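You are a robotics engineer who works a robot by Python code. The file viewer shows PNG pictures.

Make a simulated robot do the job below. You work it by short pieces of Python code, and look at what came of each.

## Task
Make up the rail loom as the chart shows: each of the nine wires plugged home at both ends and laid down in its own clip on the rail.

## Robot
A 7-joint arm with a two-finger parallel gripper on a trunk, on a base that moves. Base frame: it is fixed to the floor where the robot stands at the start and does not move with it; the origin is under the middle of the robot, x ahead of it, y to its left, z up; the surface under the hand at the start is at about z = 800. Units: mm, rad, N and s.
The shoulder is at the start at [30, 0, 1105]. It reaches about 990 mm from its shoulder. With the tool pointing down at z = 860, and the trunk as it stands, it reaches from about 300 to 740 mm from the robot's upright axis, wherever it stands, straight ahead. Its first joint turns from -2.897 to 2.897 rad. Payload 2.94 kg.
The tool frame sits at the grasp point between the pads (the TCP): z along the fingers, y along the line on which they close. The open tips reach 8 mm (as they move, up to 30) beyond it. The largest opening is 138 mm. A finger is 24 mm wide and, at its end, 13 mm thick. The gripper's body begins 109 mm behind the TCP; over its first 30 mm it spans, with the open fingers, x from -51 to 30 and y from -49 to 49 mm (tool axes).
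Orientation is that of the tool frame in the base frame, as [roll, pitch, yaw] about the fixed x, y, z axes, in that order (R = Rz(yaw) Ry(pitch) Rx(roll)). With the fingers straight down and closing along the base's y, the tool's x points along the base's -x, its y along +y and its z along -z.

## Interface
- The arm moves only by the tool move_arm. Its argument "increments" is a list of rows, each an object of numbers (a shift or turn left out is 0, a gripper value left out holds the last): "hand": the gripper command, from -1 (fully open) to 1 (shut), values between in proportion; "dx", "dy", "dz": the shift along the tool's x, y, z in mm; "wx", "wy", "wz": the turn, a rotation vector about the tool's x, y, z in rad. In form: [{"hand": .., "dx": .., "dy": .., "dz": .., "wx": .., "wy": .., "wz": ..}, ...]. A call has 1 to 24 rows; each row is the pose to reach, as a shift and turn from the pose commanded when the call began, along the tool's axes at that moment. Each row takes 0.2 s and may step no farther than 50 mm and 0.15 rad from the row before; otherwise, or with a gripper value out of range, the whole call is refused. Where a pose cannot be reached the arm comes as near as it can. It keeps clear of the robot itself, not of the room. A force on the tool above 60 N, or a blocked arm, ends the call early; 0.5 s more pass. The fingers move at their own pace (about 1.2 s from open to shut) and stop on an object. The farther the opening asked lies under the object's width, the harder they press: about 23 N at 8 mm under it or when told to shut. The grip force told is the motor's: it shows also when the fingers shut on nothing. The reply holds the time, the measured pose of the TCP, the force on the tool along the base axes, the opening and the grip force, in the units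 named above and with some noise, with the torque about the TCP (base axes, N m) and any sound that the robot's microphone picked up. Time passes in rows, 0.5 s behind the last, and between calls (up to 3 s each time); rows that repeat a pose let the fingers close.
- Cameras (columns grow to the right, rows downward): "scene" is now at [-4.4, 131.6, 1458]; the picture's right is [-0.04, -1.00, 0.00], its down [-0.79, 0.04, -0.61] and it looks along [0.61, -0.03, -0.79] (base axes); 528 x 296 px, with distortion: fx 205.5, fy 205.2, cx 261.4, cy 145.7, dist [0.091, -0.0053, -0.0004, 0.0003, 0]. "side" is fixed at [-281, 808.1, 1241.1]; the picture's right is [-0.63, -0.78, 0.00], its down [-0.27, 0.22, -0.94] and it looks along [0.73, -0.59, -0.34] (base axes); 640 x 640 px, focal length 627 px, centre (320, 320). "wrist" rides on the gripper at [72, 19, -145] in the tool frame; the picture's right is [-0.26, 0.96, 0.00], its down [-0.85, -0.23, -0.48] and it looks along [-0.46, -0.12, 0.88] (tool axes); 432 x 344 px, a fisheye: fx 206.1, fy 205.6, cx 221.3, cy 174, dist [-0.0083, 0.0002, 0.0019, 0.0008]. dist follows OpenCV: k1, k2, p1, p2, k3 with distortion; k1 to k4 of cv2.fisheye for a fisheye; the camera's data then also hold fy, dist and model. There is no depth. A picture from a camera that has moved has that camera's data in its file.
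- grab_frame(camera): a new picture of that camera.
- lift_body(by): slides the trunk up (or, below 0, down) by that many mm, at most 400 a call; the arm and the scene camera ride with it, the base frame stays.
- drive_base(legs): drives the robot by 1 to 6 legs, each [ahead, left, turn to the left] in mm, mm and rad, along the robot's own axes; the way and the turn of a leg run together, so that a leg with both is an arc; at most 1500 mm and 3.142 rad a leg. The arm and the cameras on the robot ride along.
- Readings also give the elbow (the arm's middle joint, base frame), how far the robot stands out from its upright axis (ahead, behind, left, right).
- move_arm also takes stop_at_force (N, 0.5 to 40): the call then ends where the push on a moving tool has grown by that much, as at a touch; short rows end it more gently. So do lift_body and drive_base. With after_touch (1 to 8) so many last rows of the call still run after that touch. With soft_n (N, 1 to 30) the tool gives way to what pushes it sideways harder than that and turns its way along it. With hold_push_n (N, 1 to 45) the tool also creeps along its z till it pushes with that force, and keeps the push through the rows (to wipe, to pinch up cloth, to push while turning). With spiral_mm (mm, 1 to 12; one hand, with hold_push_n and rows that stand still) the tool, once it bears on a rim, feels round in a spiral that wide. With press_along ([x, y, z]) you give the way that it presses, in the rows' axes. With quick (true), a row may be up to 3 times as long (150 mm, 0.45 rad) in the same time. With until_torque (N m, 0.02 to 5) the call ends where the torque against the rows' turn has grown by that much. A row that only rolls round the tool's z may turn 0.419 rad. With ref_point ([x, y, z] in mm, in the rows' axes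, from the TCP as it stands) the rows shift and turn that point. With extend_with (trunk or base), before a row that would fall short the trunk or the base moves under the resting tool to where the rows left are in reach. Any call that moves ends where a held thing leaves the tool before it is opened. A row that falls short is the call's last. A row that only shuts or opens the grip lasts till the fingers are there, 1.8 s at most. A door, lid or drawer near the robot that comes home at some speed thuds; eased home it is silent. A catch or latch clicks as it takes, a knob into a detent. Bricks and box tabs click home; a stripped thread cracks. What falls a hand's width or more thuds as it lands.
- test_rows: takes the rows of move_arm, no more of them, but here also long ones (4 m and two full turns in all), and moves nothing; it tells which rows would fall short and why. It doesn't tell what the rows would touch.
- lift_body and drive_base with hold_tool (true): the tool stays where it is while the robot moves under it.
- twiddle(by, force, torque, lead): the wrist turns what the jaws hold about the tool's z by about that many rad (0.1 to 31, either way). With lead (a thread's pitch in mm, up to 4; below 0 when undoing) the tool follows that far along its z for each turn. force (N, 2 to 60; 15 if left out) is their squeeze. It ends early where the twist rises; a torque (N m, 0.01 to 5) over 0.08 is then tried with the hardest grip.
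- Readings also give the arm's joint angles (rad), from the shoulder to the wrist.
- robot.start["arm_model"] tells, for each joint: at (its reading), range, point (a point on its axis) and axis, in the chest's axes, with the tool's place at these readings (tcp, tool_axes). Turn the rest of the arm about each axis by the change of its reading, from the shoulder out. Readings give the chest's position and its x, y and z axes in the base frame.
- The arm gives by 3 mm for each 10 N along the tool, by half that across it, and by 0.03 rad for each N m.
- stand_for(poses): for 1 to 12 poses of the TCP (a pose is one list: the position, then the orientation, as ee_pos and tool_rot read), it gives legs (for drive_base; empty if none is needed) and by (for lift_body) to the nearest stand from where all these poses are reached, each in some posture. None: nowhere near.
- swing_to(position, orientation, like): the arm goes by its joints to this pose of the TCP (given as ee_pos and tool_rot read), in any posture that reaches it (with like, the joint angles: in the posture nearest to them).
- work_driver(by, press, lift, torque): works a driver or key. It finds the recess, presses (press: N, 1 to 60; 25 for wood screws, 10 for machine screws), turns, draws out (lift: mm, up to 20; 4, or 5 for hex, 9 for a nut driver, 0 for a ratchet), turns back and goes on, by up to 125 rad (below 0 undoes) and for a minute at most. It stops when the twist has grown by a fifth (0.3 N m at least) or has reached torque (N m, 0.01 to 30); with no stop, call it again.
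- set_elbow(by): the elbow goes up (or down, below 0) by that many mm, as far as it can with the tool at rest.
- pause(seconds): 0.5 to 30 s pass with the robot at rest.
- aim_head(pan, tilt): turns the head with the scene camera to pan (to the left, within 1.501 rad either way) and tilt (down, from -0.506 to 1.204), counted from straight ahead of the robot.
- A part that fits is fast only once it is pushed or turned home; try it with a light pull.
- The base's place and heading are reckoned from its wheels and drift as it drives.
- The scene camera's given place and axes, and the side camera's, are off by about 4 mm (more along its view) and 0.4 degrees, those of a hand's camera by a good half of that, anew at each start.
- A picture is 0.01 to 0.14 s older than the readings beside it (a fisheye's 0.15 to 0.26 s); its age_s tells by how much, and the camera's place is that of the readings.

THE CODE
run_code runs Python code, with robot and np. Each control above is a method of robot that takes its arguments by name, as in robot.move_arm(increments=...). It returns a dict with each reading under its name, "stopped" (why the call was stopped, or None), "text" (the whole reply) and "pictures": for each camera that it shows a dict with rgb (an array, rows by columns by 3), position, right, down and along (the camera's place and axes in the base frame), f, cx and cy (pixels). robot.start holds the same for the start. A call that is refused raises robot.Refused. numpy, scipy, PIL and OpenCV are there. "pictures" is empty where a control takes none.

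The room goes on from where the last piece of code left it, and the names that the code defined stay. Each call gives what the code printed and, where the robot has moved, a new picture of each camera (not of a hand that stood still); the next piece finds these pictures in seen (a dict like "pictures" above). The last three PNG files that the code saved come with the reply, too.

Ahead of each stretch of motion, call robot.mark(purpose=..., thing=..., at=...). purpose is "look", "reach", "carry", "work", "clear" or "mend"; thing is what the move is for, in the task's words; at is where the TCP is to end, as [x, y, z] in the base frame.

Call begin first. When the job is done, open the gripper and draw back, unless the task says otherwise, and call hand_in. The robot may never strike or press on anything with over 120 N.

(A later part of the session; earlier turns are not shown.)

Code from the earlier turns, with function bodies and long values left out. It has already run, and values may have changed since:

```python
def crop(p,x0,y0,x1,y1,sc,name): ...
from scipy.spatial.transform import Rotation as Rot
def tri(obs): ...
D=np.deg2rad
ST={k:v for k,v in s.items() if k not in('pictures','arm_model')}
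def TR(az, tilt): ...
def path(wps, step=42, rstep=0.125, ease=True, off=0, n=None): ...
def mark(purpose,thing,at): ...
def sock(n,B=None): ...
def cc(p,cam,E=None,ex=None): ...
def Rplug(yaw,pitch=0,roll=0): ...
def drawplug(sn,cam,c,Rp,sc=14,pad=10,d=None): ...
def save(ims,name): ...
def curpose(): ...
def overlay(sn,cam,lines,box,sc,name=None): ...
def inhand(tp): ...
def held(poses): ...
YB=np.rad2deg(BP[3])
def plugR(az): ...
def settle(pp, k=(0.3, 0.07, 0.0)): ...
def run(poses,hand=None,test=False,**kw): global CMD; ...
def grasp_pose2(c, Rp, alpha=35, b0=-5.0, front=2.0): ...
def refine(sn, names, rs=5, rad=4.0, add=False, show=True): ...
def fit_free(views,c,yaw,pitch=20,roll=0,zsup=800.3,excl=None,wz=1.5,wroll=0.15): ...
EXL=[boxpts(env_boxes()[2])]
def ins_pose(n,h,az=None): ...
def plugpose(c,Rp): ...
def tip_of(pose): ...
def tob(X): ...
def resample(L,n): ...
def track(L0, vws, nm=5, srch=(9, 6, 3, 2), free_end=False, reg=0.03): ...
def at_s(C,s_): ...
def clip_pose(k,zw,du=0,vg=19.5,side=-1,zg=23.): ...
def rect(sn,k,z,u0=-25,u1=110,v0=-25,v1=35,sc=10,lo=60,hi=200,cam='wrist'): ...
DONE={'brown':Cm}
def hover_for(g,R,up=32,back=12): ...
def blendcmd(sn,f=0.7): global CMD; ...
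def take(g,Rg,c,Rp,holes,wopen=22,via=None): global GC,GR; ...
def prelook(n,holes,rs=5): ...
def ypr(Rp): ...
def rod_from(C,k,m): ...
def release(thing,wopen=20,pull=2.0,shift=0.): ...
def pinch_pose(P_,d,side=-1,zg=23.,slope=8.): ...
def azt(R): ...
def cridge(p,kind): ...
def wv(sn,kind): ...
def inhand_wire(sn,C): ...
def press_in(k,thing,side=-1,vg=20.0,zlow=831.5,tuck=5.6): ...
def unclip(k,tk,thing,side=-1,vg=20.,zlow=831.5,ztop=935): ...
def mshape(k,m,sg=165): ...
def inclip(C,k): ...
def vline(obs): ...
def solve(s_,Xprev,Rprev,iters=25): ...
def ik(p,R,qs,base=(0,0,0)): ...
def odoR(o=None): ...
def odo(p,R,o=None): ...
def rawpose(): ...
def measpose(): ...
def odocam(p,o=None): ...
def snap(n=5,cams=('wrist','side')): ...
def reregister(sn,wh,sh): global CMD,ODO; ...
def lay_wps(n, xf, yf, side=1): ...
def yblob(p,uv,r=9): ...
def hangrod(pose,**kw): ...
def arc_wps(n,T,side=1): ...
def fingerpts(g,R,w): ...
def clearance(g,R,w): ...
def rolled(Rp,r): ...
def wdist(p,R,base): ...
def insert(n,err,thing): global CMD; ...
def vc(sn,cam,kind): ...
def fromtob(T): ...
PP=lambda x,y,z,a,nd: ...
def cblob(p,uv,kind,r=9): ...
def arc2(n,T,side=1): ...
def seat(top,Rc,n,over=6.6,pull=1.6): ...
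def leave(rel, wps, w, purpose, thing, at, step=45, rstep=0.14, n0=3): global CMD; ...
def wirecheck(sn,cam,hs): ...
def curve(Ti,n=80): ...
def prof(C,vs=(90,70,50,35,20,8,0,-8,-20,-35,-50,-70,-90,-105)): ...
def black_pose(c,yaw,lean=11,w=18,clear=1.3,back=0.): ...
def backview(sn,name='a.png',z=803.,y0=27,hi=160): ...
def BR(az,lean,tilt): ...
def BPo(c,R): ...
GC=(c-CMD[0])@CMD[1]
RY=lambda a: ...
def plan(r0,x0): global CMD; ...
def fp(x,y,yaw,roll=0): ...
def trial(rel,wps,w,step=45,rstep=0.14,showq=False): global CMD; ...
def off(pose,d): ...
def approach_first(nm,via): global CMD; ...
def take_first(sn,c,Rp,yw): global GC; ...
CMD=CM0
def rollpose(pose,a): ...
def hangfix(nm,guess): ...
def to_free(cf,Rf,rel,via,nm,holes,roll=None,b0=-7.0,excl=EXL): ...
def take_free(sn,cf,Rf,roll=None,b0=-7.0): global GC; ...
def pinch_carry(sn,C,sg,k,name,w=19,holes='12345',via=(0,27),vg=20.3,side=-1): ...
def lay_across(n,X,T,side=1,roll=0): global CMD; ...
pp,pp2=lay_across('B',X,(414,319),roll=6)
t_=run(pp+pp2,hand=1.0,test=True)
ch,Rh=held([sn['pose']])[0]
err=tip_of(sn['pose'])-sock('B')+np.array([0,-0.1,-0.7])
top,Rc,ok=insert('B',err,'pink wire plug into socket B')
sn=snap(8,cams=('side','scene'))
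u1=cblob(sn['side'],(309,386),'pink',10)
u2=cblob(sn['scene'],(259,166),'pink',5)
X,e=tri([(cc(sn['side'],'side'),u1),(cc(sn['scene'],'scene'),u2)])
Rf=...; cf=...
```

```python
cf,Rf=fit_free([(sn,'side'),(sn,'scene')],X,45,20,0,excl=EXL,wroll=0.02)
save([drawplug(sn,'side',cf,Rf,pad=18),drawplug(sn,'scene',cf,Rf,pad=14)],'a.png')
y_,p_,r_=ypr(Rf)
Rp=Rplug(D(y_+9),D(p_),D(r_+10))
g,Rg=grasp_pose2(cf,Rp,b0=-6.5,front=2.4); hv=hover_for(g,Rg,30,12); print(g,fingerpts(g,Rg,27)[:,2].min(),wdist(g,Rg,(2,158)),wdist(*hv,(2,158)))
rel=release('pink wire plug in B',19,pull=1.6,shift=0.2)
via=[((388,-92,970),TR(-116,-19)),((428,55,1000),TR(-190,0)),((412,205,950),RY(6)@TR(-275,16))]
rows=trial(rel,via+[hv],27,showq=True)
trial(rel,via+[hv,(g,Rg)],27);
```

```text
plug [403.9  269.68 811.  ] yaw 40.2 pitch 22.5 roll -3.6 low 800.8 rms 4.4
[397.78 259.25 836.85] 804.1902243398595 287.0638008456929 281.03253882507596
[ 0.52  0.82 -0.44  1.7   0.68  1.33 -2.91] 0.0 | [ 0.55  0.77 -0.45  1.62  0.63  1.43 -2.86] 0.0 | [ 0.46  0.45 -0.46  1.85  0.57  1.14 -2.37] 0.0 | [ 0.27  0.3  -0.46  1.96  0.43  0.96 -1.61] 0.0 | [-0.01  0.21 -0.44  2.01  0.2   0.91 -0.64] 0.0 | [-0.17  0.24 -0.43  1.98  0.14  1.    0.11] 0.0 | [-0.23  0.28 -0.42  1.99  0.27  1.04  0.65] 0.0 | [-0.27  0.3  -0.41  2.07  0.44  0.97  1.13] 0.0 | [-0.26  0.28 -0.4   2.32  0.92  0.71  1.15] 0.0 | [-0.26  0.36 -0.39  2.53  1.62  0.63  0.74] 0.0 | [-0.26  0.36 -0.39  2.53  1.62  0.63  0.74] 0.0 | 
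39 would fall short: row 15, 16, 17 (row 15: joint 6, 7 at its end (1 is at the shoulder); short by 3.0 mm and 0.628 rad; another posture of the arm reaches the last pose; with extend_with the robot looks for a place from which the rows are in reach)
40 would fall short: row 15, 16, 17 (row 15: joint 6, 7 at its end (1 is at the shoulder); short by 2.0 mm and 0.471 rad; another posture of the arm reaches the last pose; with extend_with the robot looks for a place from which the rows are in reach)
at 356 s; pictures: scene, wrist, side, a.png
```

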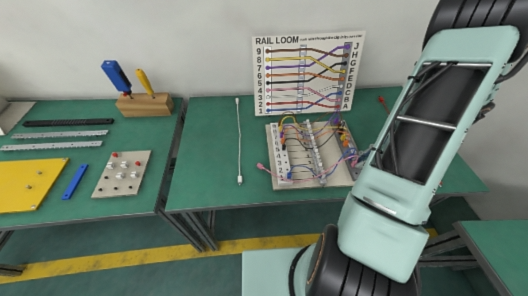

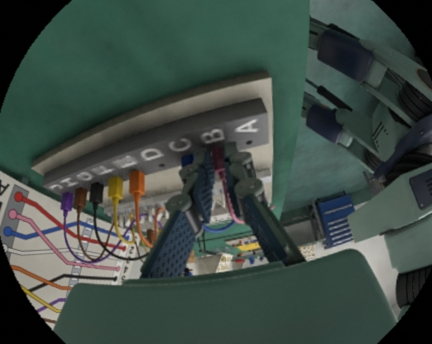

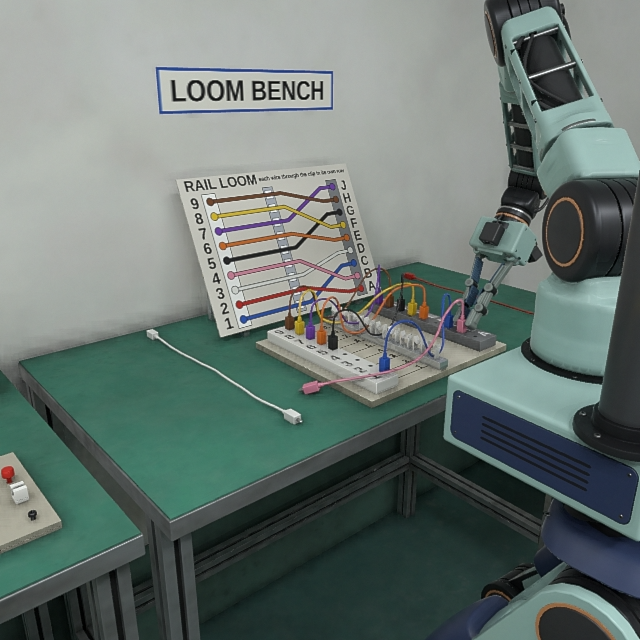

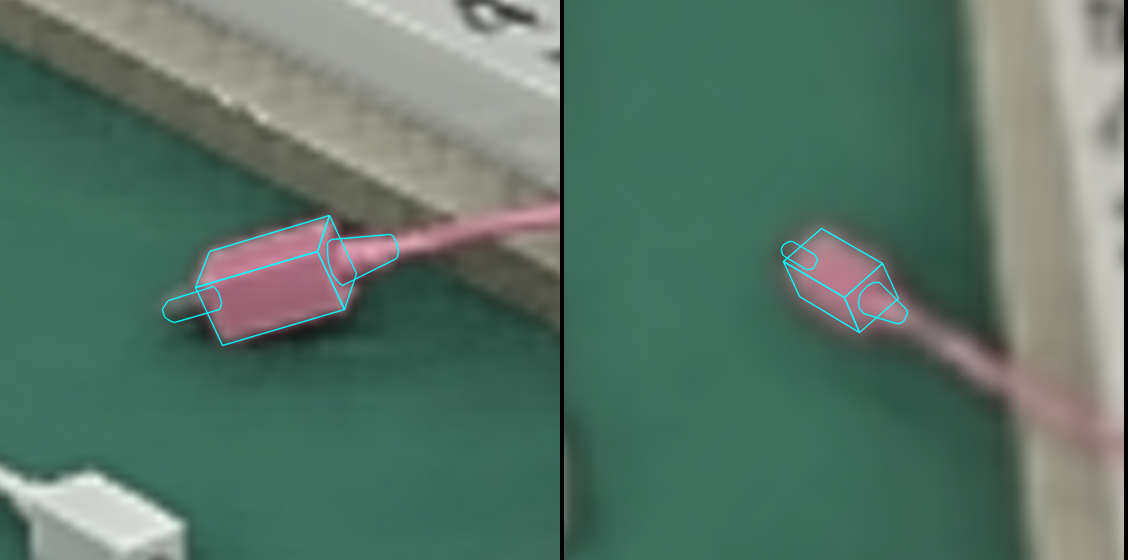

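```python
def torows(poses,base=None):
    p0,Rc=base or curpose(); rows=[]; wp=np.zeros(3)
    for p,R,h in poses:
        d=Rc.T@(np.array(p)-p0); w=Rot.from_matrix(Rc.T@R).as_rotvec(); a=np.linalg.norm(w)
        if a>1e-6:
            w2=w*(1-2*np.pi/a)
            if np.linalg.norm(w2-wp)<np.linalg.norm(w-wp): w=w2
        wp=w
        row=dict(dx=float(d[0]),dy=float(d[1]),dz=float(d[2]),wx=float(w[0]),wy=float(w[1]),wz=float(w[2]))
        if h is not None: row['hand']=float(h)
        rows.append(row)
    return rows
Rp=Rplug(D(y_+11),D(p_),D(r_+11))
g,Rg=grasp_pose2(cf,Rp,b0=-6.5,front=2.4); hv=hover_for(g,Rg,30,10); print(wdist(g,Rg,(2,158)),wdist(*hv,(2,158)))
rows=trial(rel,via+[hv],27)
trial(rel,via+[hv,(g,Rg)],27);
```

```text
294.38950914843684 289.23470609629794
39 every row is in reach
40 every row is in reach
at 356 s; pictures: scene, wrist, side
```

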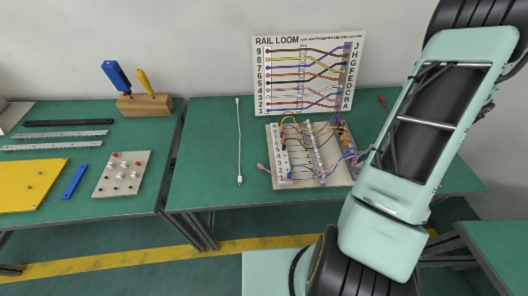

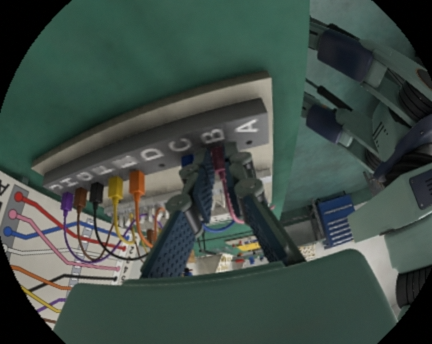

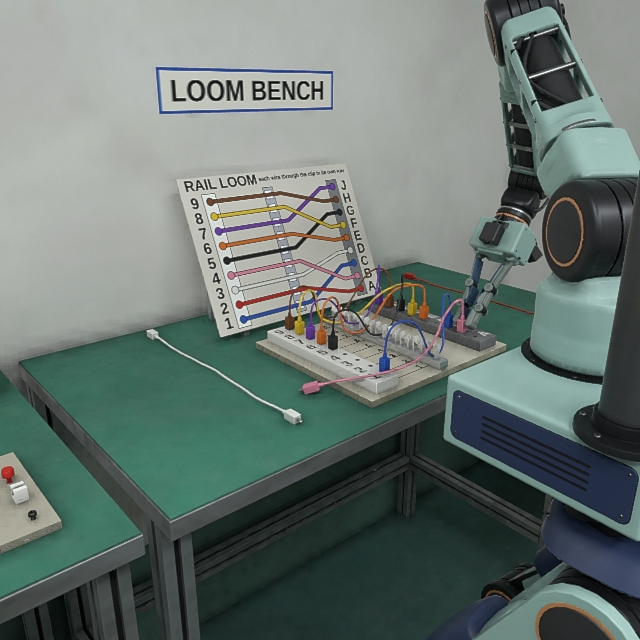

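```python
def handgap(p,R,w,curves=None):
    out={}
    for nm,C in (curves or DONE).items():
        Tt=(resample(C,200)[0]-p)@R
        box=lambda lo,hi: np.linalg.norm(np.maximum(np.maximum(np.array(lo)-Tt,Tt-np.array(hi)),0),axis=1).min()
        out[nm]=min(box((-51,-49,-200),(30,49,-109)),box((-12,-w/2-13,-40),(12,w/2+13,28)),box((-15,-w/2-20,-40),(15,w/2+20,8)),box((-18,-40,-109),(18,40,-40)),box((52,-3,-170),(92,41,-125)))-1.75
    return out
print({k:round(v,1) for k,v in handgap(g,Rg,27).items()})
print(min(min(handgap(p,R,27).values()) for p,R,_ in rows[6:]))
if min(handgap(g,Rg,27).values())>2:
    if leave(rel,via+[hv],27,'reach','free plug of the pink wire',g):
        sn=snap(8,cams=('wrist','side','scene')); refine(sn,list('34'),rs=4)
        cf2,Rf2=fit_free([(sn,'wrist'),(sn,'side')],cf,*ypr(Rf),excl=EXL,wroll=0.03)
        save([drawplug(sn,'wrist',cf2,Rf2,pad=22),drawplug(sn,'side',cf2,Rf2,pad=22)],'a.png')
```

```text
{'brown': np.float64(156.4), 'purple': np.float64(102.7), 'yellow': np.float64(131.0), 'orange': np.float64(76.5), 'black': np.float64(51.8), 'blue': np.float64(3.5)}
28.845130905163035
39 every row is in reach
t 357.6 pos [382.3, -93.1, 954.4] rot [3.128, 0.442, -1.852] F [-0.4, -0.9, 0.6] T [0.04, 0.01, -0.01] w 27.0 ff 0.1 q [0.398, 0.562, -0.585, 1.794, 0.663, 1.269, -2.58] stop None {"joints allow a turn about the tool's z of": [5.934, -0.524], 'stops so far': 1}
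t 361.4 pos [424.3, 126.7, 989.4] rot [3.141, -0.139, 2.307] F [-0.1, -1.2, 0.2] T [0.04, 0.01, 0.02] w 27.0 ff 0.0 q [-0.742, 0.45, -1.084, 1.972, 0.515, 1.136, 0.246] stop None {"joints allow a turn about the tool's z of": [3.316, -3.491], 'stops so far': 1}
t 364.5 pos [394.9, 256.8, 874.3] rot [-2.996, -0.558, 0.77] F [0.1, -0.6, 0.0] T [0.01, 0.01, 0.02] w 27.0 ff 0.0 q [-0.742, 0.562, -0.934, 2.498, 1.642, 0.946, 0.778] stop None {'mean force': [-0.19, -0.08, -0.19], "joints allow a turn about the tool's z of": [2.094, -3.84], 'stops so far': 1}
holes [('3', [-2.8, -0.8]), ('4', [-2.9, -0.6])]
pose corr [ 1.   -2.46  0.62 -1.17 -0.44  0.16]
plug [404.28 269.33 810.81] yaw 42.7 pitch 21.1 roll -1.8 low 801.0 rms 4.5
at 365 s; pictures: scene, wrist, side, a.png
```

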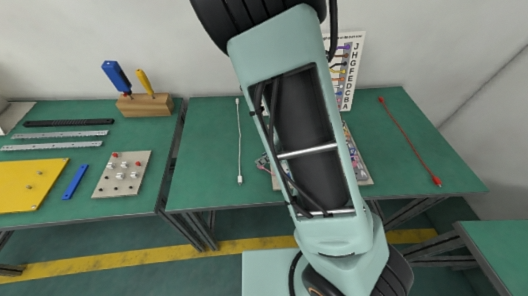

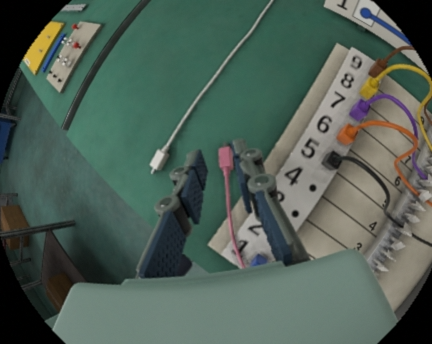

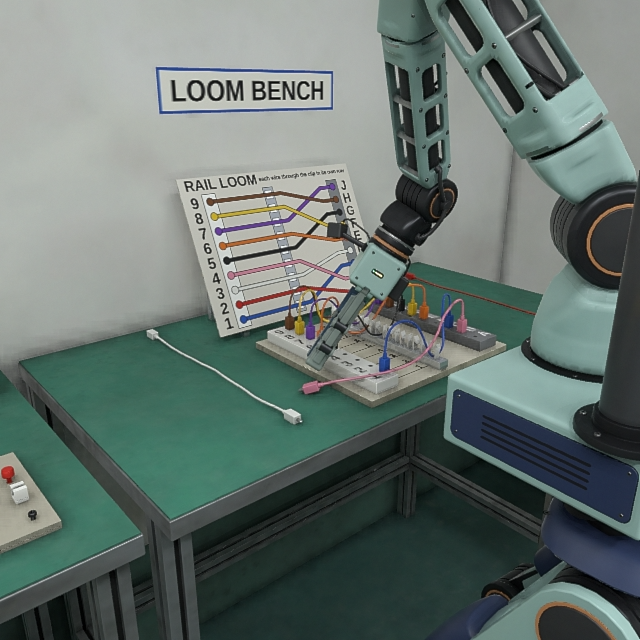

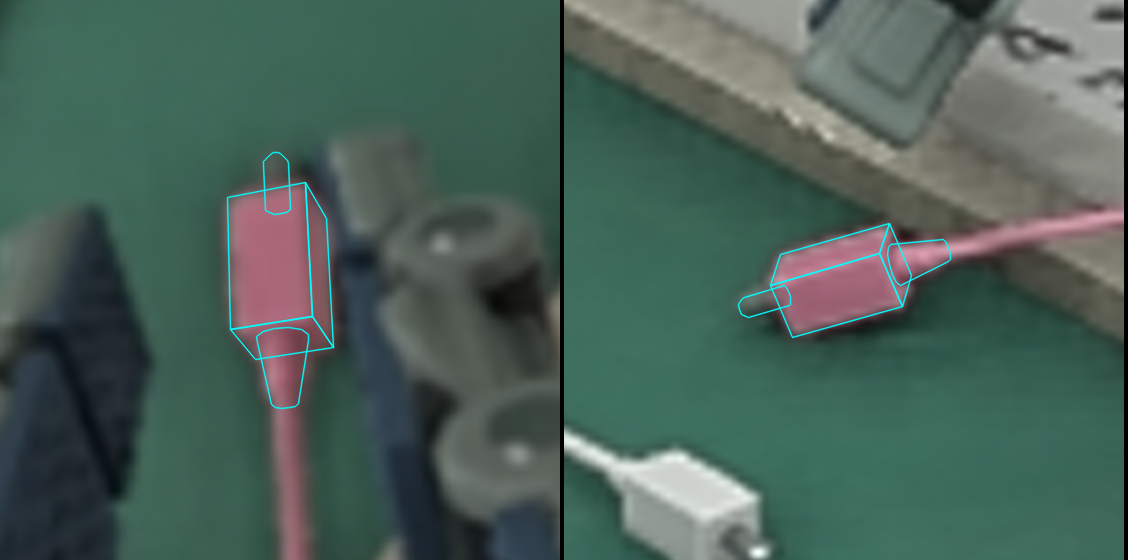

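```python
blendcmd(sn,0.85)
cf,Rf=cf2,Rf2
Rp=Rplug(D(50.5),D(21.5),D(7)); g,Rg=grasp_pose2(cf,Rp,b0=-6.5,front=2.4); print(handgap(g,Rg,27)['blue'],wdist(g,Rg,(2,158)))
sn=take(g,Rg,cf,Rp,list('4'),wopen=27); GC[1]=0.2
ch,Rh=held([sn['pose']])[0]
save([drawplug(sn,'wrist',ch,Rh,pad=14),drawplug(sn,'side',ch,Rh,pad=20)],'a.png')
wps=[plugpose((401,273,855),Rplug(D(58),D(26),D(6))),plugpose((386,268,950),Rplug(D(76),D(38),D(6))),plugpose((392,245,1025),Rplug(D(84),D(52),D(8))),plugpose((420,215,1005),Rplug(D(88),D(66),D(5))),off(ins_pose(4,75),(0,12,0)),ins_pose(4,34),ins_pose(4,14.5)]
ppP=settle(path(wps,step=36,rstep=0.12))
q=np.array(ST['joint angles'])
for i,(p,R) in enumerate(ppP):
    q,e=ik(p,R,q)
    if i%3==0: print(q.round(2),round(e,1),round(min(handgap(p,R,13).values()),1))
print(len(ppP),run(ppP,hand=1.0,test=True))
```

```text
0.5781877691721107 289.8360279222163
t 366.5 pos [396.7, 261.4, 837.8] rot [-3.001, -0.577, 0.757] F [0.2, -0.9, 0.0] T [-0.03, -0.02, 0.03] w 13.4 ff 22.7 q [-0.689, 0.707, -0.843, 2.501, 1.84, 1.018, 0.641] stop None {"joints allow a turn about the tool's z of": [2.443, -3.84], 'stops so far': 1}
holes [('4', [-1.7, 0.3])]
pose corr [ 0.91 -0.97  0.33 -0.25 -0.12  0.32]
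pose-cmd [ 0.31 -0.1   1.71]
GC [-4.68 -0.04 29.23] alpha 35.011462595914445
[-0.7   0.61 -0.86  2.48  1.7   0.94  0.71] 0.0 17.6
[-0.85  0.25 -0.9   2.31  0.84  0.8   1.32] 0.0 93.9
[-1.01  0.1  -0.9   2.03  0.24  1.1   1.81] 0.0 144.0
[-1.06  0.29 -0.9   1.92  0.05  1.13  1.82] 0.0 115.4
[-1.16  0.56 -0.89  1.97 -0.09  0.98  1.94] 0.0 50.0
[-1.14  0.78 -0.86  2.01 -0.    0.8   1.93] 0.0 4.1
18 every row is in reach
at 367 s; pictures: scene, wrist, side, a.png
```

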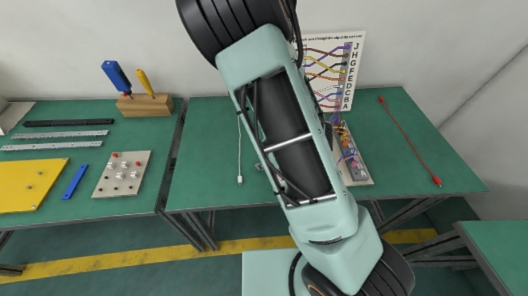

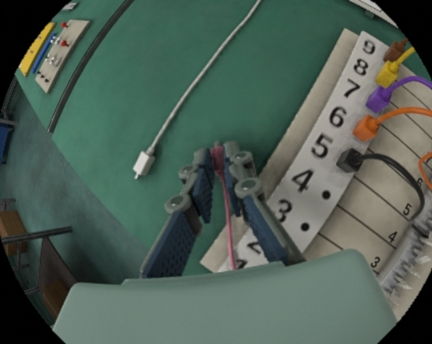

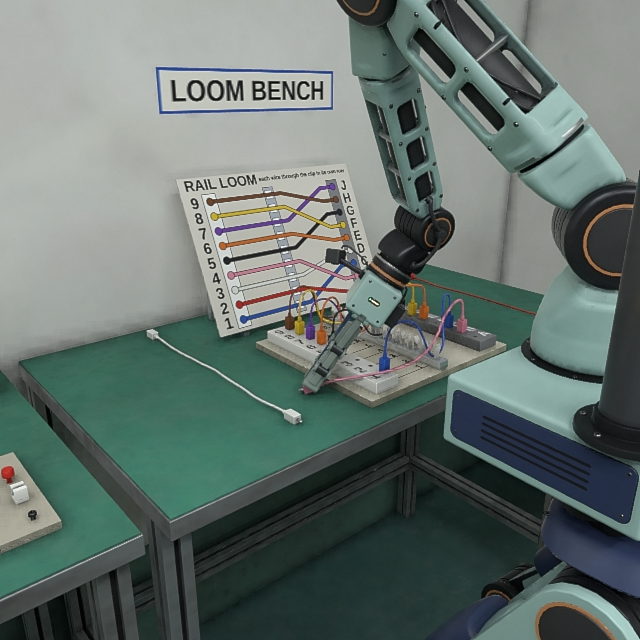

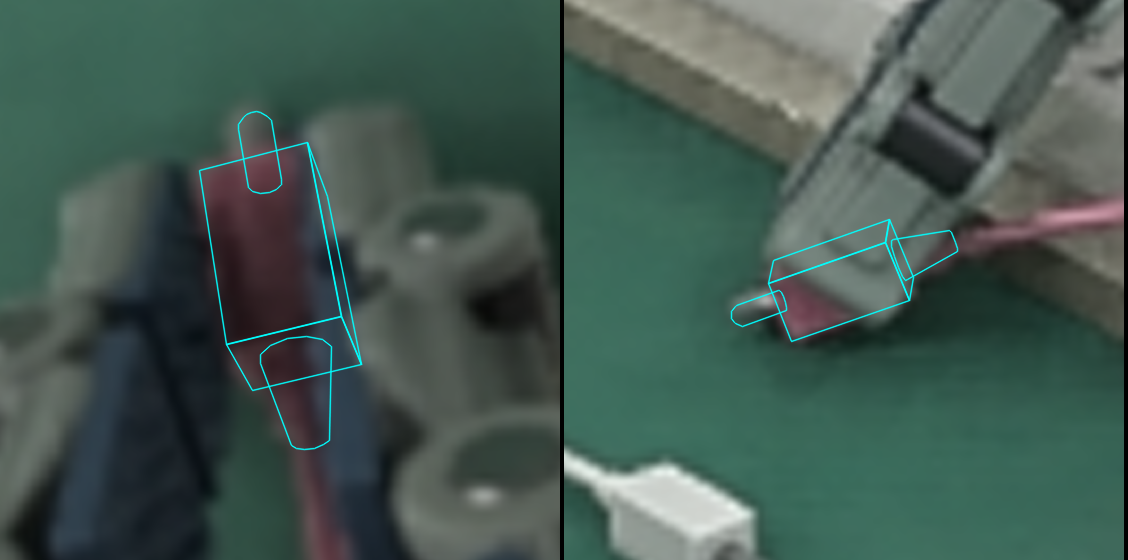

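```python
GR=inhand(90-36.3); GC[0]+=0.2
wps=[plugpose((401,273,855),Rplug(D(58),D(25),D(6))),plugpose((386,268,950),Rplug(D(76),D(38),D(6))),plugpose((392,245,1025),Rplug(D(84),D(52),D(8))),plugpose((420,215,1005),Rplug(D(88),D(66),D(5))),off(ins_pose(4,75),(0,12,0)),ins_pose(4,34),ins_pose(4,14.5)]
ppP=settle(path(wps,step=34,rstep=0.12))
mark('carry','pink wire plug to socket 4',wps[-1][0])
r=run(ppP,hand=1.0)
if not r['stopped']:
    sn,err=prelook(4,list('234'))
    crop(sn['side'],300,230,490,400,5,'b.png')
```

```text
t 370.5 pos [429.2, 200.1, 879.4] rot [3.138, 0.636, 1.594] F [-0.4, 0.0, 0.1] T [-0.04, 0.0, 0.02] w 13.4 ff 22.5 q [-1.318, 1.009, -1.112, 1.998, 0.361, 0.845, 1.637] stop None {"joints allow a turn about the tool's z of": [1.92, -5.76], 'stops so far': 1}
holes [('2', [-0.3, 0.7]), ('3', [-0.4, 0.7]), ('4', [-0.3, 1.2])]
pose corr [ 0.56  0.41 -0.68  0.23  1.03  0.94]
tip-sock seen [0.36 0.09 4.02] cmd [0.  0.  4.5] read [-0.18 -0.33  4.71]
at 371 s; pictures: scene, wrist, side, a.png, b.png
```

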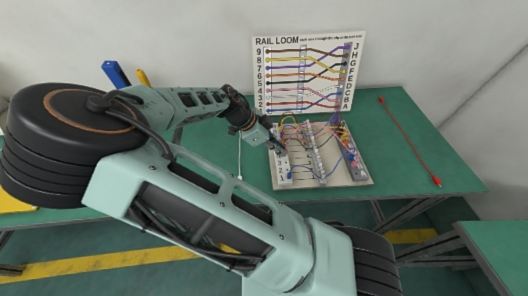

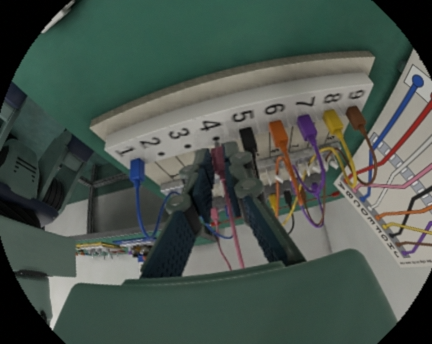

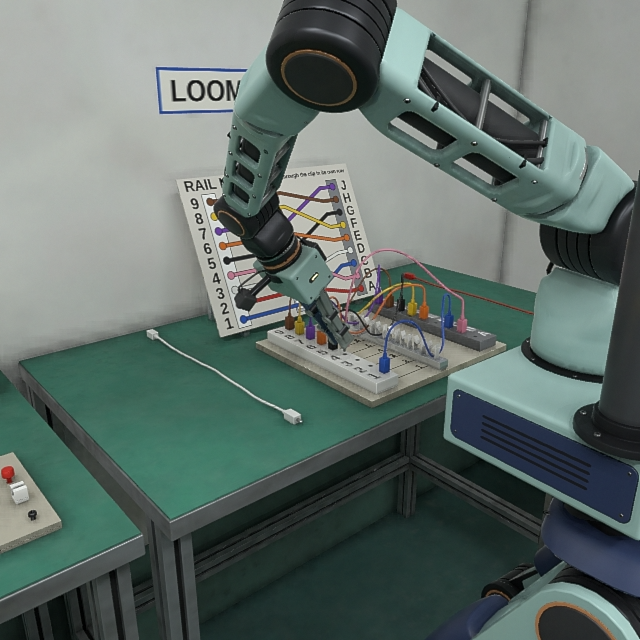

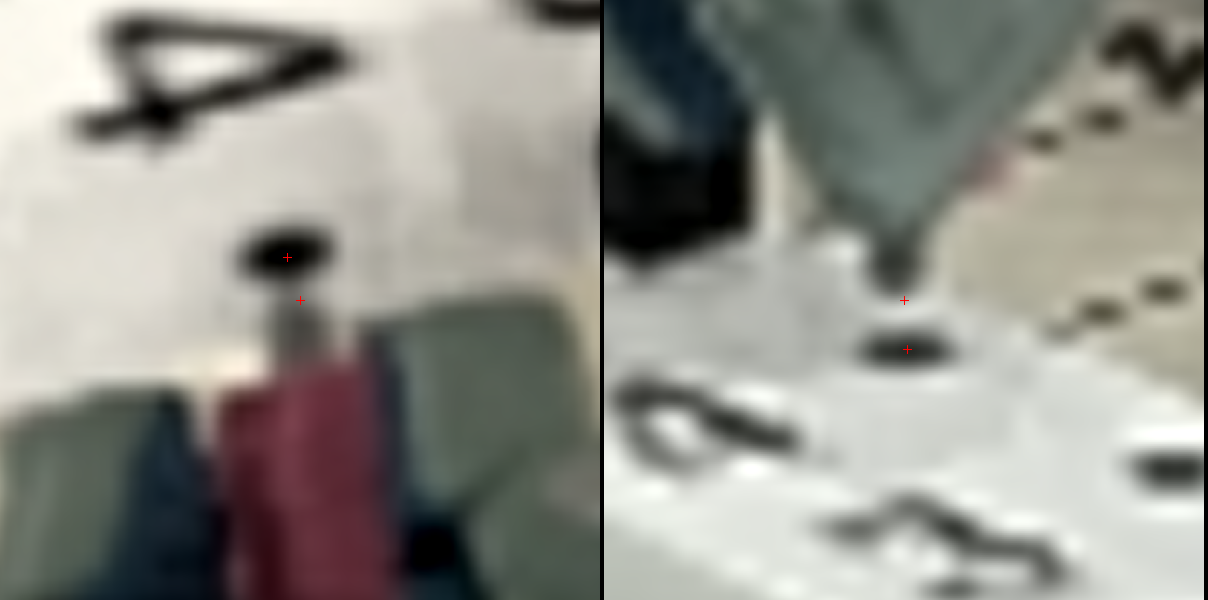

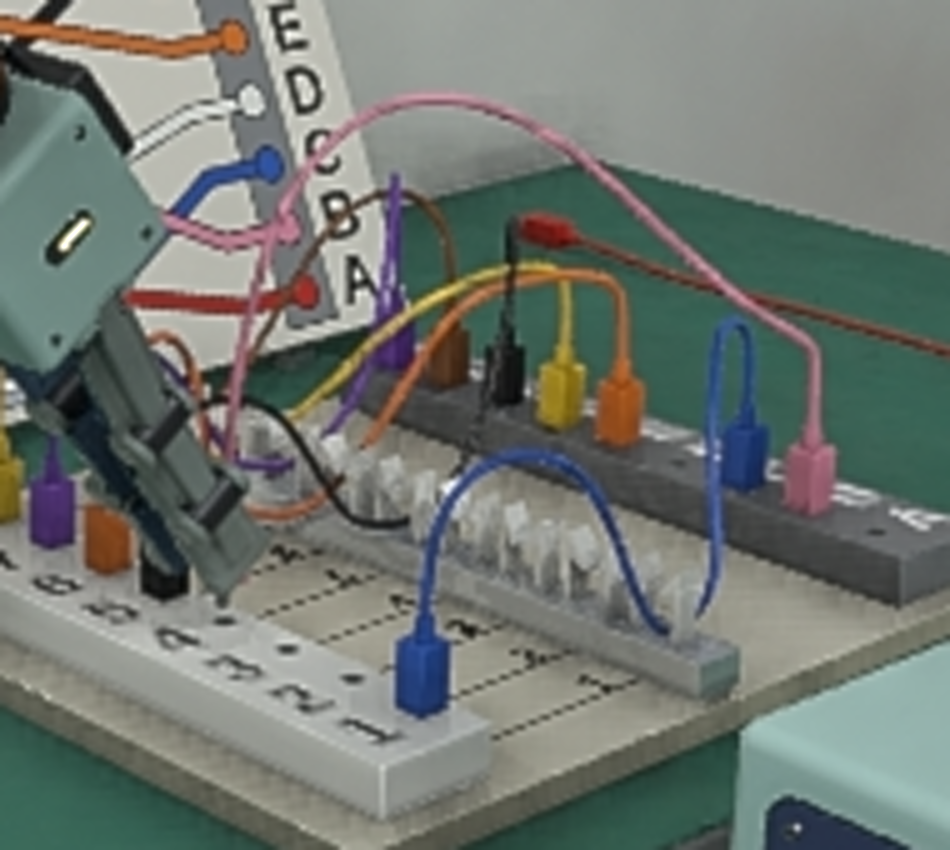

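```python
top,Rc,ok=insert(4,err+np.array([0.0,0.75,0.1]),'pink wire plug into socket 4')
if ok: print(seat(top,Rc,4))
sn=snap(8,cams=('wrist','side','scene')); refine(sn,list('23'))
A1=curve([(90,114.8,855),(90,114,885),(90,100,945),(88,70,980),(84,35,990),(72,-10,972),(55,-55,938),(38,-98,902),(31,-113,880),(30,-114.8,855)])
vs=[vc(sn,'side','pink'),vc(sn,'scene','pink'),wv(sn,'pink')]
Cb=track(A1,vs,nm=5,srch=(10,7,5,3,2)); Cb=track(Cb,vs,nm=8,srch=(3,2,2))
save([overlay(sn,'side',[Cb],(320,230,480,360),4),overlay(sn,'scene',[Cb],(265,95,375,185),6),overlay(sn,'wrist',[Cb],(170,140,290,290),4)],'a.png')
for s_ in (100,140,150,160,170,180,200,210,250,300,350): P,d=at_s(Cb,s_); print(s_,tob(P),d)
```

```text
t 371.7 pos [429.5, 200.9, 872.2] rot [3.138, 0.638, 1.592] F [0.4, 0.1, 3.2] T [-0.09, -0.02, 0.02] w 13.4 ff 23.0 q [-1.309, 1.023, -1.098, 1.998, 0.37, 0.831, 1.639] stop None {"joints allow a turn about the tool's z of": [1.92, -5.76], 'stops so far': 1}
depth (read) 3.1
t 372.8 pos [429.6, 200.4, 864.7] rot [3.135, 0.649, 1.59] F [0.9, 0.7, 17.0] T [-0.34, 0.01, -0.01] w 13.4 ff 23.0 q [-1.307, 1.044, -1.086, 1.995, 0.375, 0.82, 1.651] stop None {"joints allow a turn about the tool's z of": [1.92, -5.76], 'heard': 'snap', 'stops so far': 1}
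t 373.7 pos [429.7, 199.9, 865.1] rot [3.137, 0.634, 1.594] F [2.4, -1.4, -5.9] T [0.03, -0.12, 0.07] w 13.4 ff 22.6 q [-1.304, 1.026, -1.086, 2.004, 0.379, 0.813, 1.639] stop None {'mean force': [2.11, -1.82, -5.06], "joints allow a turn about the tool's z of": [1.92, -5.76], 'stops so far': 1}
zs -9.290000000000003
True
holes [('2', [-0.2, 0.0]), ('3', [-0.2, -0.1])]
pose corr [ 0.14 -0.12 -0.01 -0.03 -0.21 -0.01]
length 397 top 990, med res 0.09
length 398 top 990, med res 0.05
100 [ 90.19  94.66 952.04] [ 0.01 -0.44  0.9 ]
140 [ 87.05  68.99 981.74] [-0.15 -0.85  0.5 ]
150 [ 85.16  60.14 986.  ] [-0.18 -0.92  0.35]
160 [ 83.04  50.77 988.73] [-0.2  -0.96  0.2 ]
170 [ 80.81  41.1  989.94] [-0.2  -0.98  0.04]
180 [ 78.58  31.37 989.57] [-0.2  -0.97 -0.12]
200 [ 74.39  12.44 984.81] [-0.18 -0.92 -0.34]
210 [ 72.43   3.37 981.07] [-0.18 -0.9  -0.41]
250 [ 61.76 -29.2  960.78] [-0.35 -0.72 -0.6 ]
300 [ 41.46 -62.11 929.14] [-0.33 -0.72 -0.6 ]
350 [  31.08 -100.11  898.64] [-0.09 -0.7  -0.71]
at 374 s; pictures: scene, wrist, side, a.png
```

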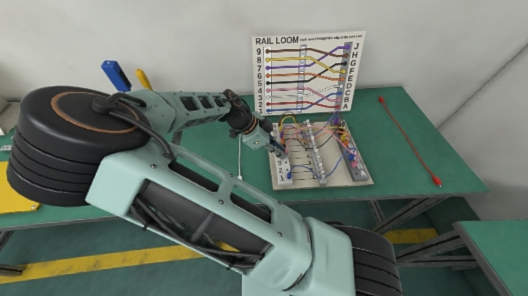

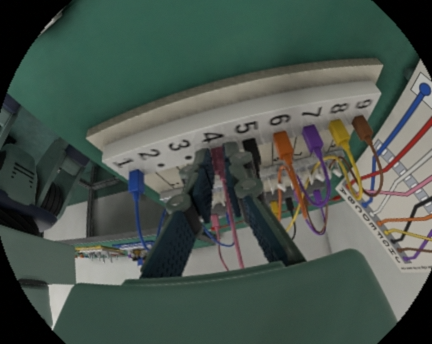

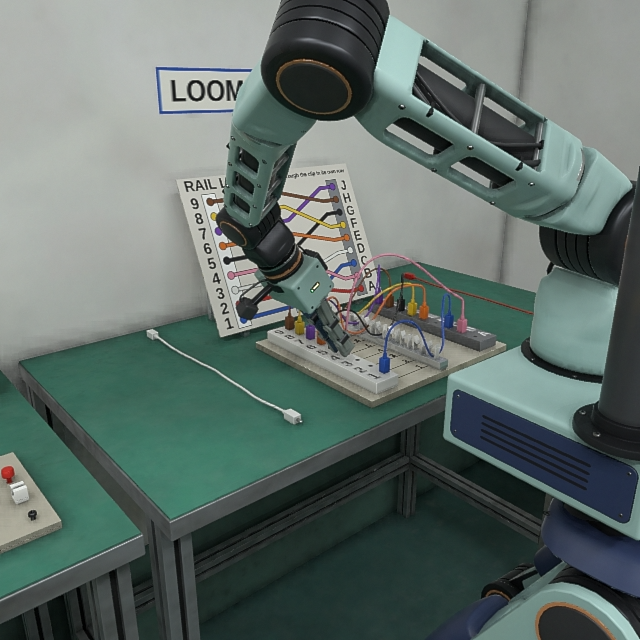

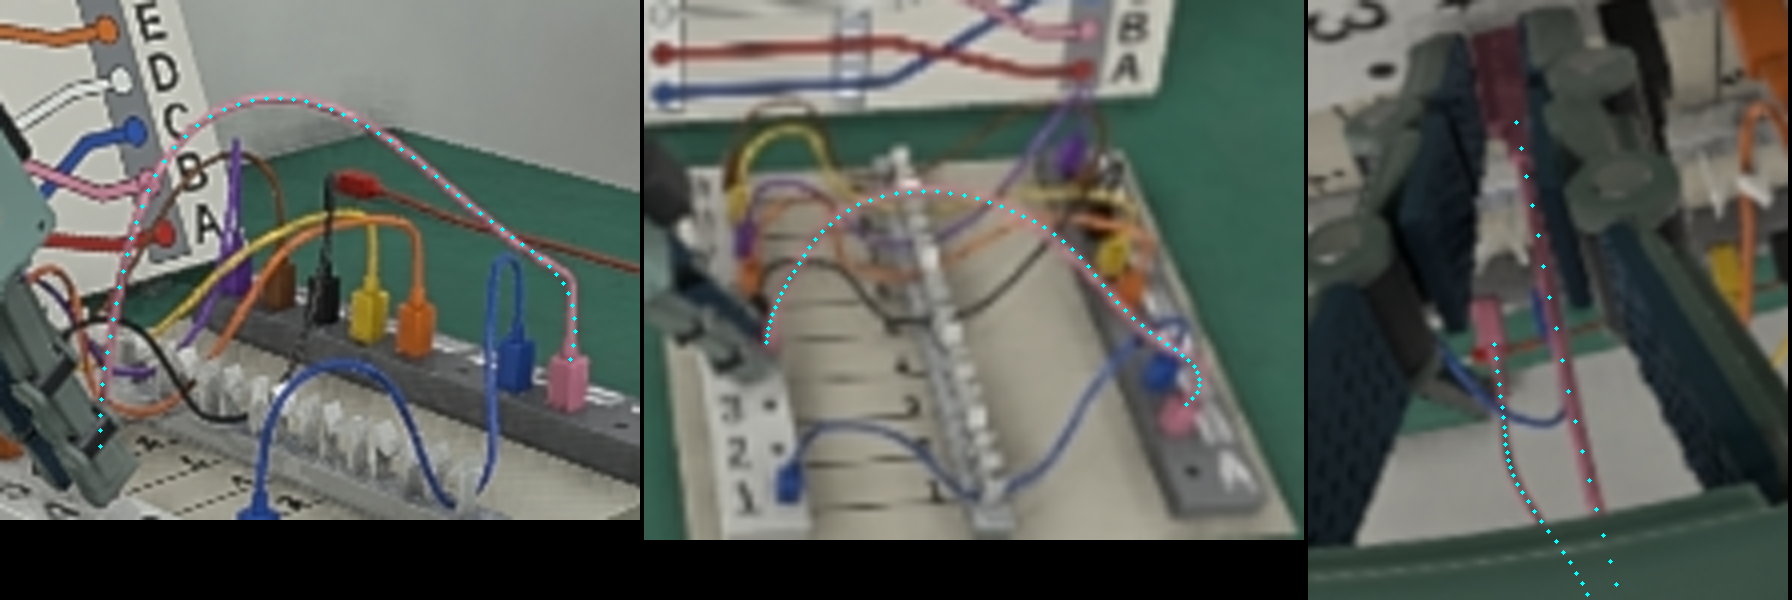

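```python
SG=196
P,d=at_s(Cb,SG); gp,Rp_=pinch_pose(P,d,side=1); hvp=(gp-Rp_[:,2]*26,Rp_); print(gp)
rel=release('pink wire plug in socket 4',19,pull=1.7,shift=-1.2)
via=[((430,222,990),RY(3)@TR(89,-24)),((424,150,1052),RY(5)@TR(85,2))]
rows=trial(rel,via+[hvp],19)
print('clearance',min(min(handgap(p,R,19,{'p':Cb}).values()) for p,R,_ in rows[5:]))
print({k:round(v,1) for k,v in handgap(*clip_pose(4,831.5,du=5,vg=20.3,side=1),3).items()},{k:round(v,1) for k,v in handgap(*clip_pose(4,831.5,du=5,vg=20.3,side=-1),3).items()})
ok=leave(rel,via+[hvp],19,'reach','pink wire, near its middle',gp,step=42)
if ok:
    sn=snap(8,cams=('wrist','side','scene')); refine(sn,list('23'),rs=4)
    Cb2=track(Cb,[vc(sn,'side','pink'),wv(sn,'pink')],nm=7,srch=(6,4,3,2))
    save([overlay(sn,'side',[Cb2],(320,230,480,360),4),overlay(sn,'wrist',[Cb2],(120,20,340,290),3)],'a.png')
    print(at_s(Cb,SG),at_s(Cb2,SG))
```

```text
[ 416.89   68.43 1006.82]
18 every row is in reach
clearance 18.181199340705156
{'brown': np.float64(84.5), 'purple': np.float64(51.6), 'yellow': np.float64(34.4), 'orange': np.float64(1.1), 'black': np.float64(-1.8), 'blue': np.float64(30.9)} {'brown': np.float64(97.1), 'purple': np.float64(42.4), 'yellow': np.float64(60.3), 'orange': np.float64(34.5), 'black': np.float64(1.0), 'blue': np.float64(65.5)}
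18 every row is in reach
t 375.8 pos [427.6, 223.6, 1000.3] rot [-3.086, 0.368, 1.564] F [-0.5, 0.7, -0.1] T [-0.06, -0.01, 0.02] w 19.2 ff 0.0 q [-1.33, 0.672, -1.285, 1.911, 0.311, 1.133, 1.524] stop None {"joints allow a turn about the tool's z of": [2.269, -5.061], 'stops so far': 1}
t 377.9 pos [412.7, 60.7, 1029.3] rot [3.136, -0.45, 1.387] F [-0.1, 0.0, -0.3] T [0.02, 0.01, 0.02] w 19.2 ff 0.0 q [-0.375, 0.403, -1.105, 1.967, 0.761, 1.349, 0.703] stop None {'mean force': [0.05, 0.21, -0.45], "joints allow a turn about the tool's z of": [2.618, -3.84], 'stops so far': 1}
holes [('2', [-0.6, -0.0]), ('3', [-0.7, -0.0])]
pose corr [ 0.67 -0.35 -0.17 -0.68 -1.05 -0.52]
length 397 top 989, med res 0.08
(array([418.77,  78.22, 986.09]), array([-0.18, -0.94, -0.3 ])) (array([419.57,  77.98, 985.78]), array([-0.3 , -0.91, -0.28]))
at 378 s; pictures: scene, wrist, side, a.png
```

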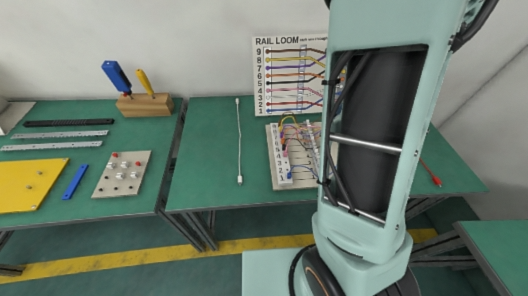

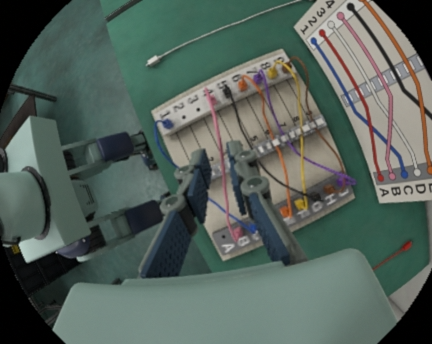

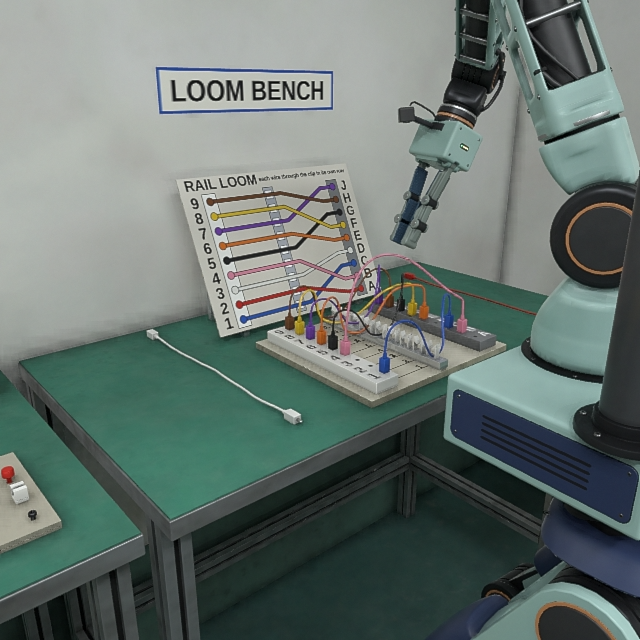

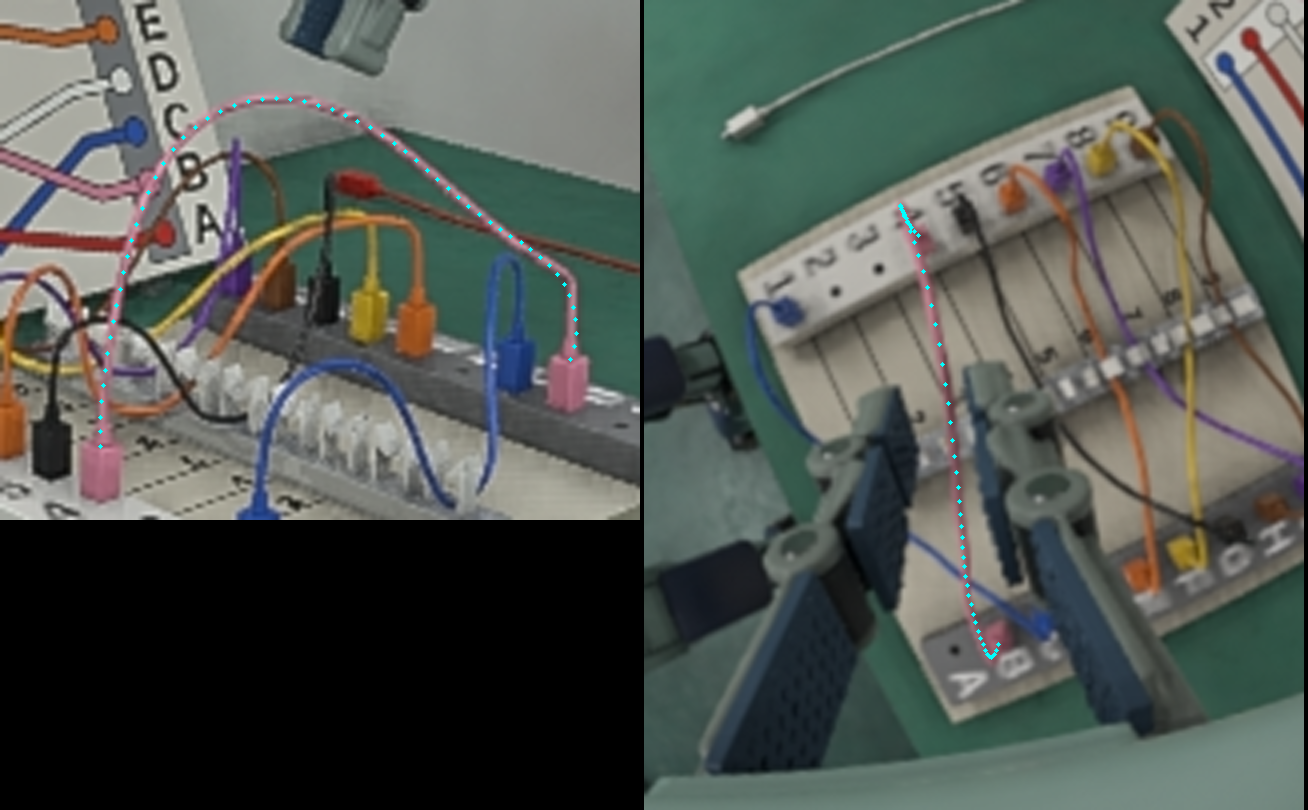

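```python
sn=pinch_carry(sn,Cb2,196,4,'pink',w=19,holes='23AD',via=(-3,12),side=1,vg=20.0)
crop(sn['side'],320,250,490,390,5,'b.png')
```

```text
t 379.3 pos [415.0, 71.2, 1006.9] rot [-3.141, -0.423, 1.249] F [-0.2, -0.4, 0.2] T [-0.02, -0.03, 0.01] w 2.6 ff 23.4 q [-0.457, 0.4, -1.143, 2.054, 0.812, 1.232, 0.801] stop None {"joints allow a turn about the tool's z of": [2.443, -4.014], 'stops so far': 1}
t 381.8 pos [429.8, 44.7, 881.9] rot [-3.14, -0.001, 1.588] F [-0.1, -0.1, 0.2] T [0.0, 0.0, 0.02] w 2.6 ff 22.6 q [-0.51, 0.66, -0.974, 2.082, 0.77, 0.817, 0.609] stop None {"joints allow a turn about the tool's z of": [2.793, -5.236], 'stops so far': 1}
holes [('2', [0.1, 0.2]), ('3', [-0.5, 0.9])]
pose corr [0.66 0.14 0.78 0.85 0.18 0.22]
pose-cmd [-0.47  0.23  1.68]
at 382 s; pictures: scene, wrist, side, a.png, b.png
```

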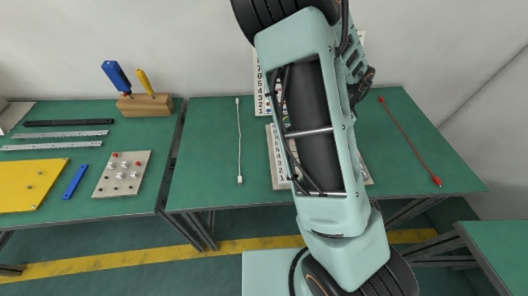

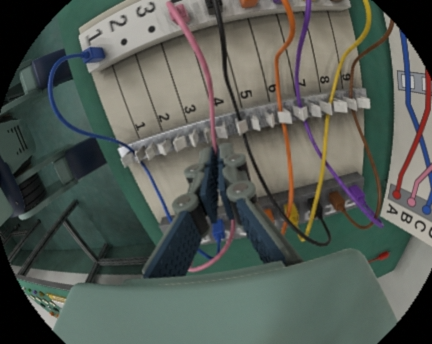

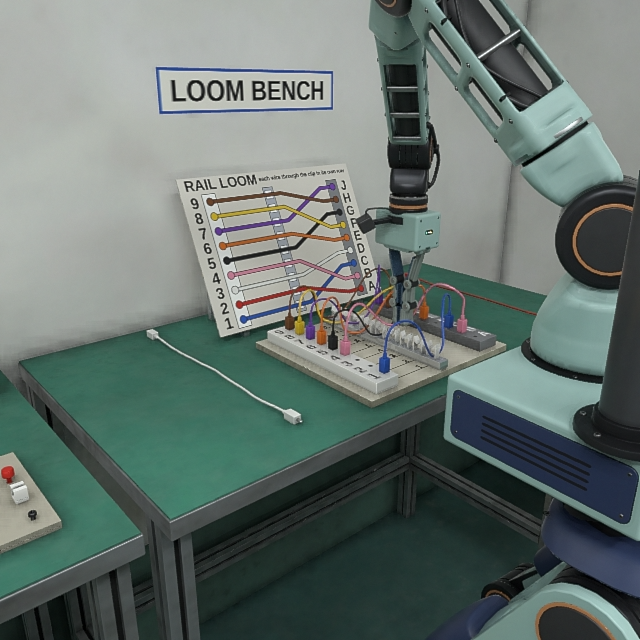

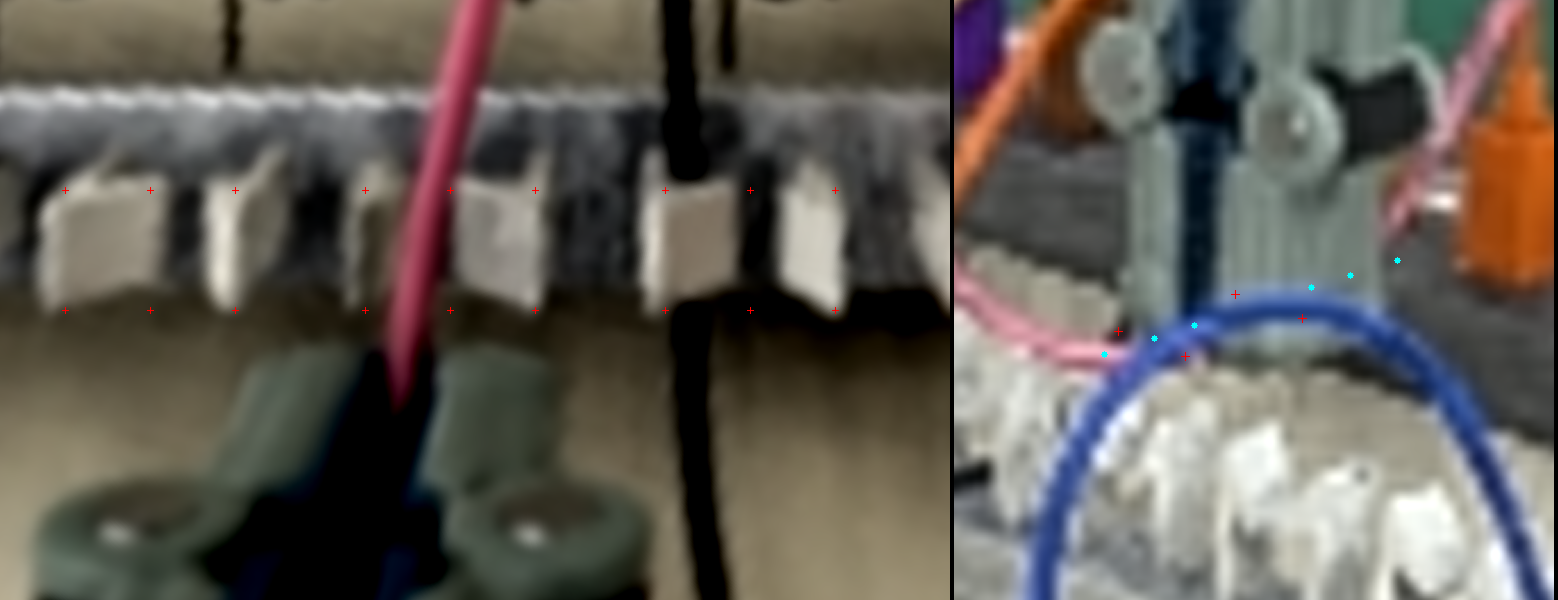

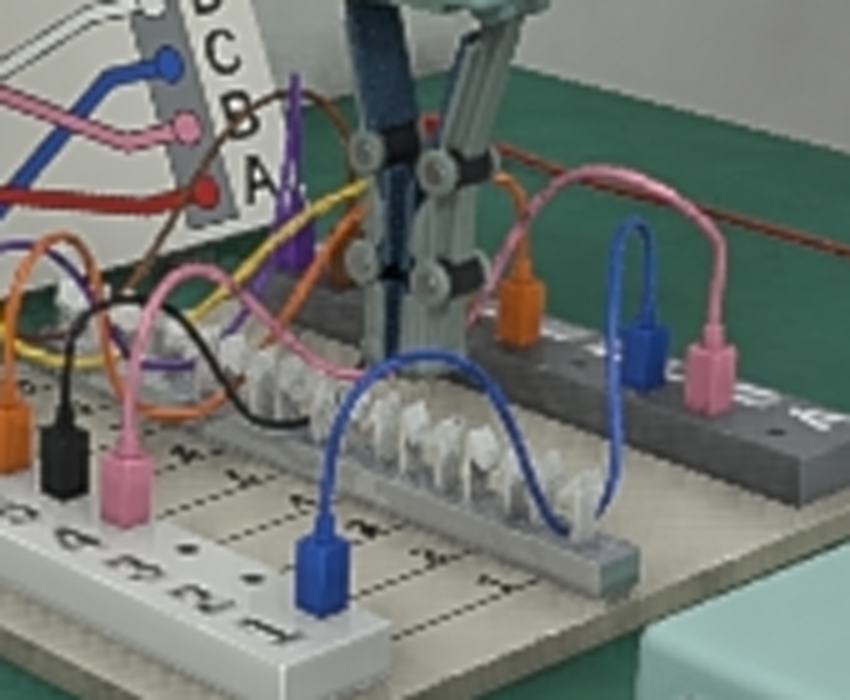

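```python
blendcmd(sn,0.5)
sn,tk=press_in(4,'pink wire into clip 4',side=1,vg=20.0,zlow=831.5,tuck=4.6)
refine(sn,list('23'),rs=4,rad=4)
save([rect(sn,4,840,u0=-45,u1=50,v0=-35,v1=25),wirecheck(sn,'side',30)],'a.png')
```

```text
t 384.4 pos [437.1, 44.4, 855.1] rot [-3.137, -0.001, 1.592] F [0.6, 0.2, 0.3] T [0.01, 0.04, -0.01] w 2.6 ff 23.2 q [-0.464, 0.728, -0.92, 2.063, 0.845, 0.787, 0.564] stop None {'mean force': [0.77, 0.25, -0.42], "joints allow a turn about the tool's z of": [2.618, -5.236], 'stops so far': 1}
holes [('2', [-1.3, 0.8]), ('3', [-1.5, 0.8])]
pose corr [ 1.12  0.2  -0.26 -0.23 -0.31 -1.  ]
at 384 s; pictures: scene, wrist, side, a.png
```

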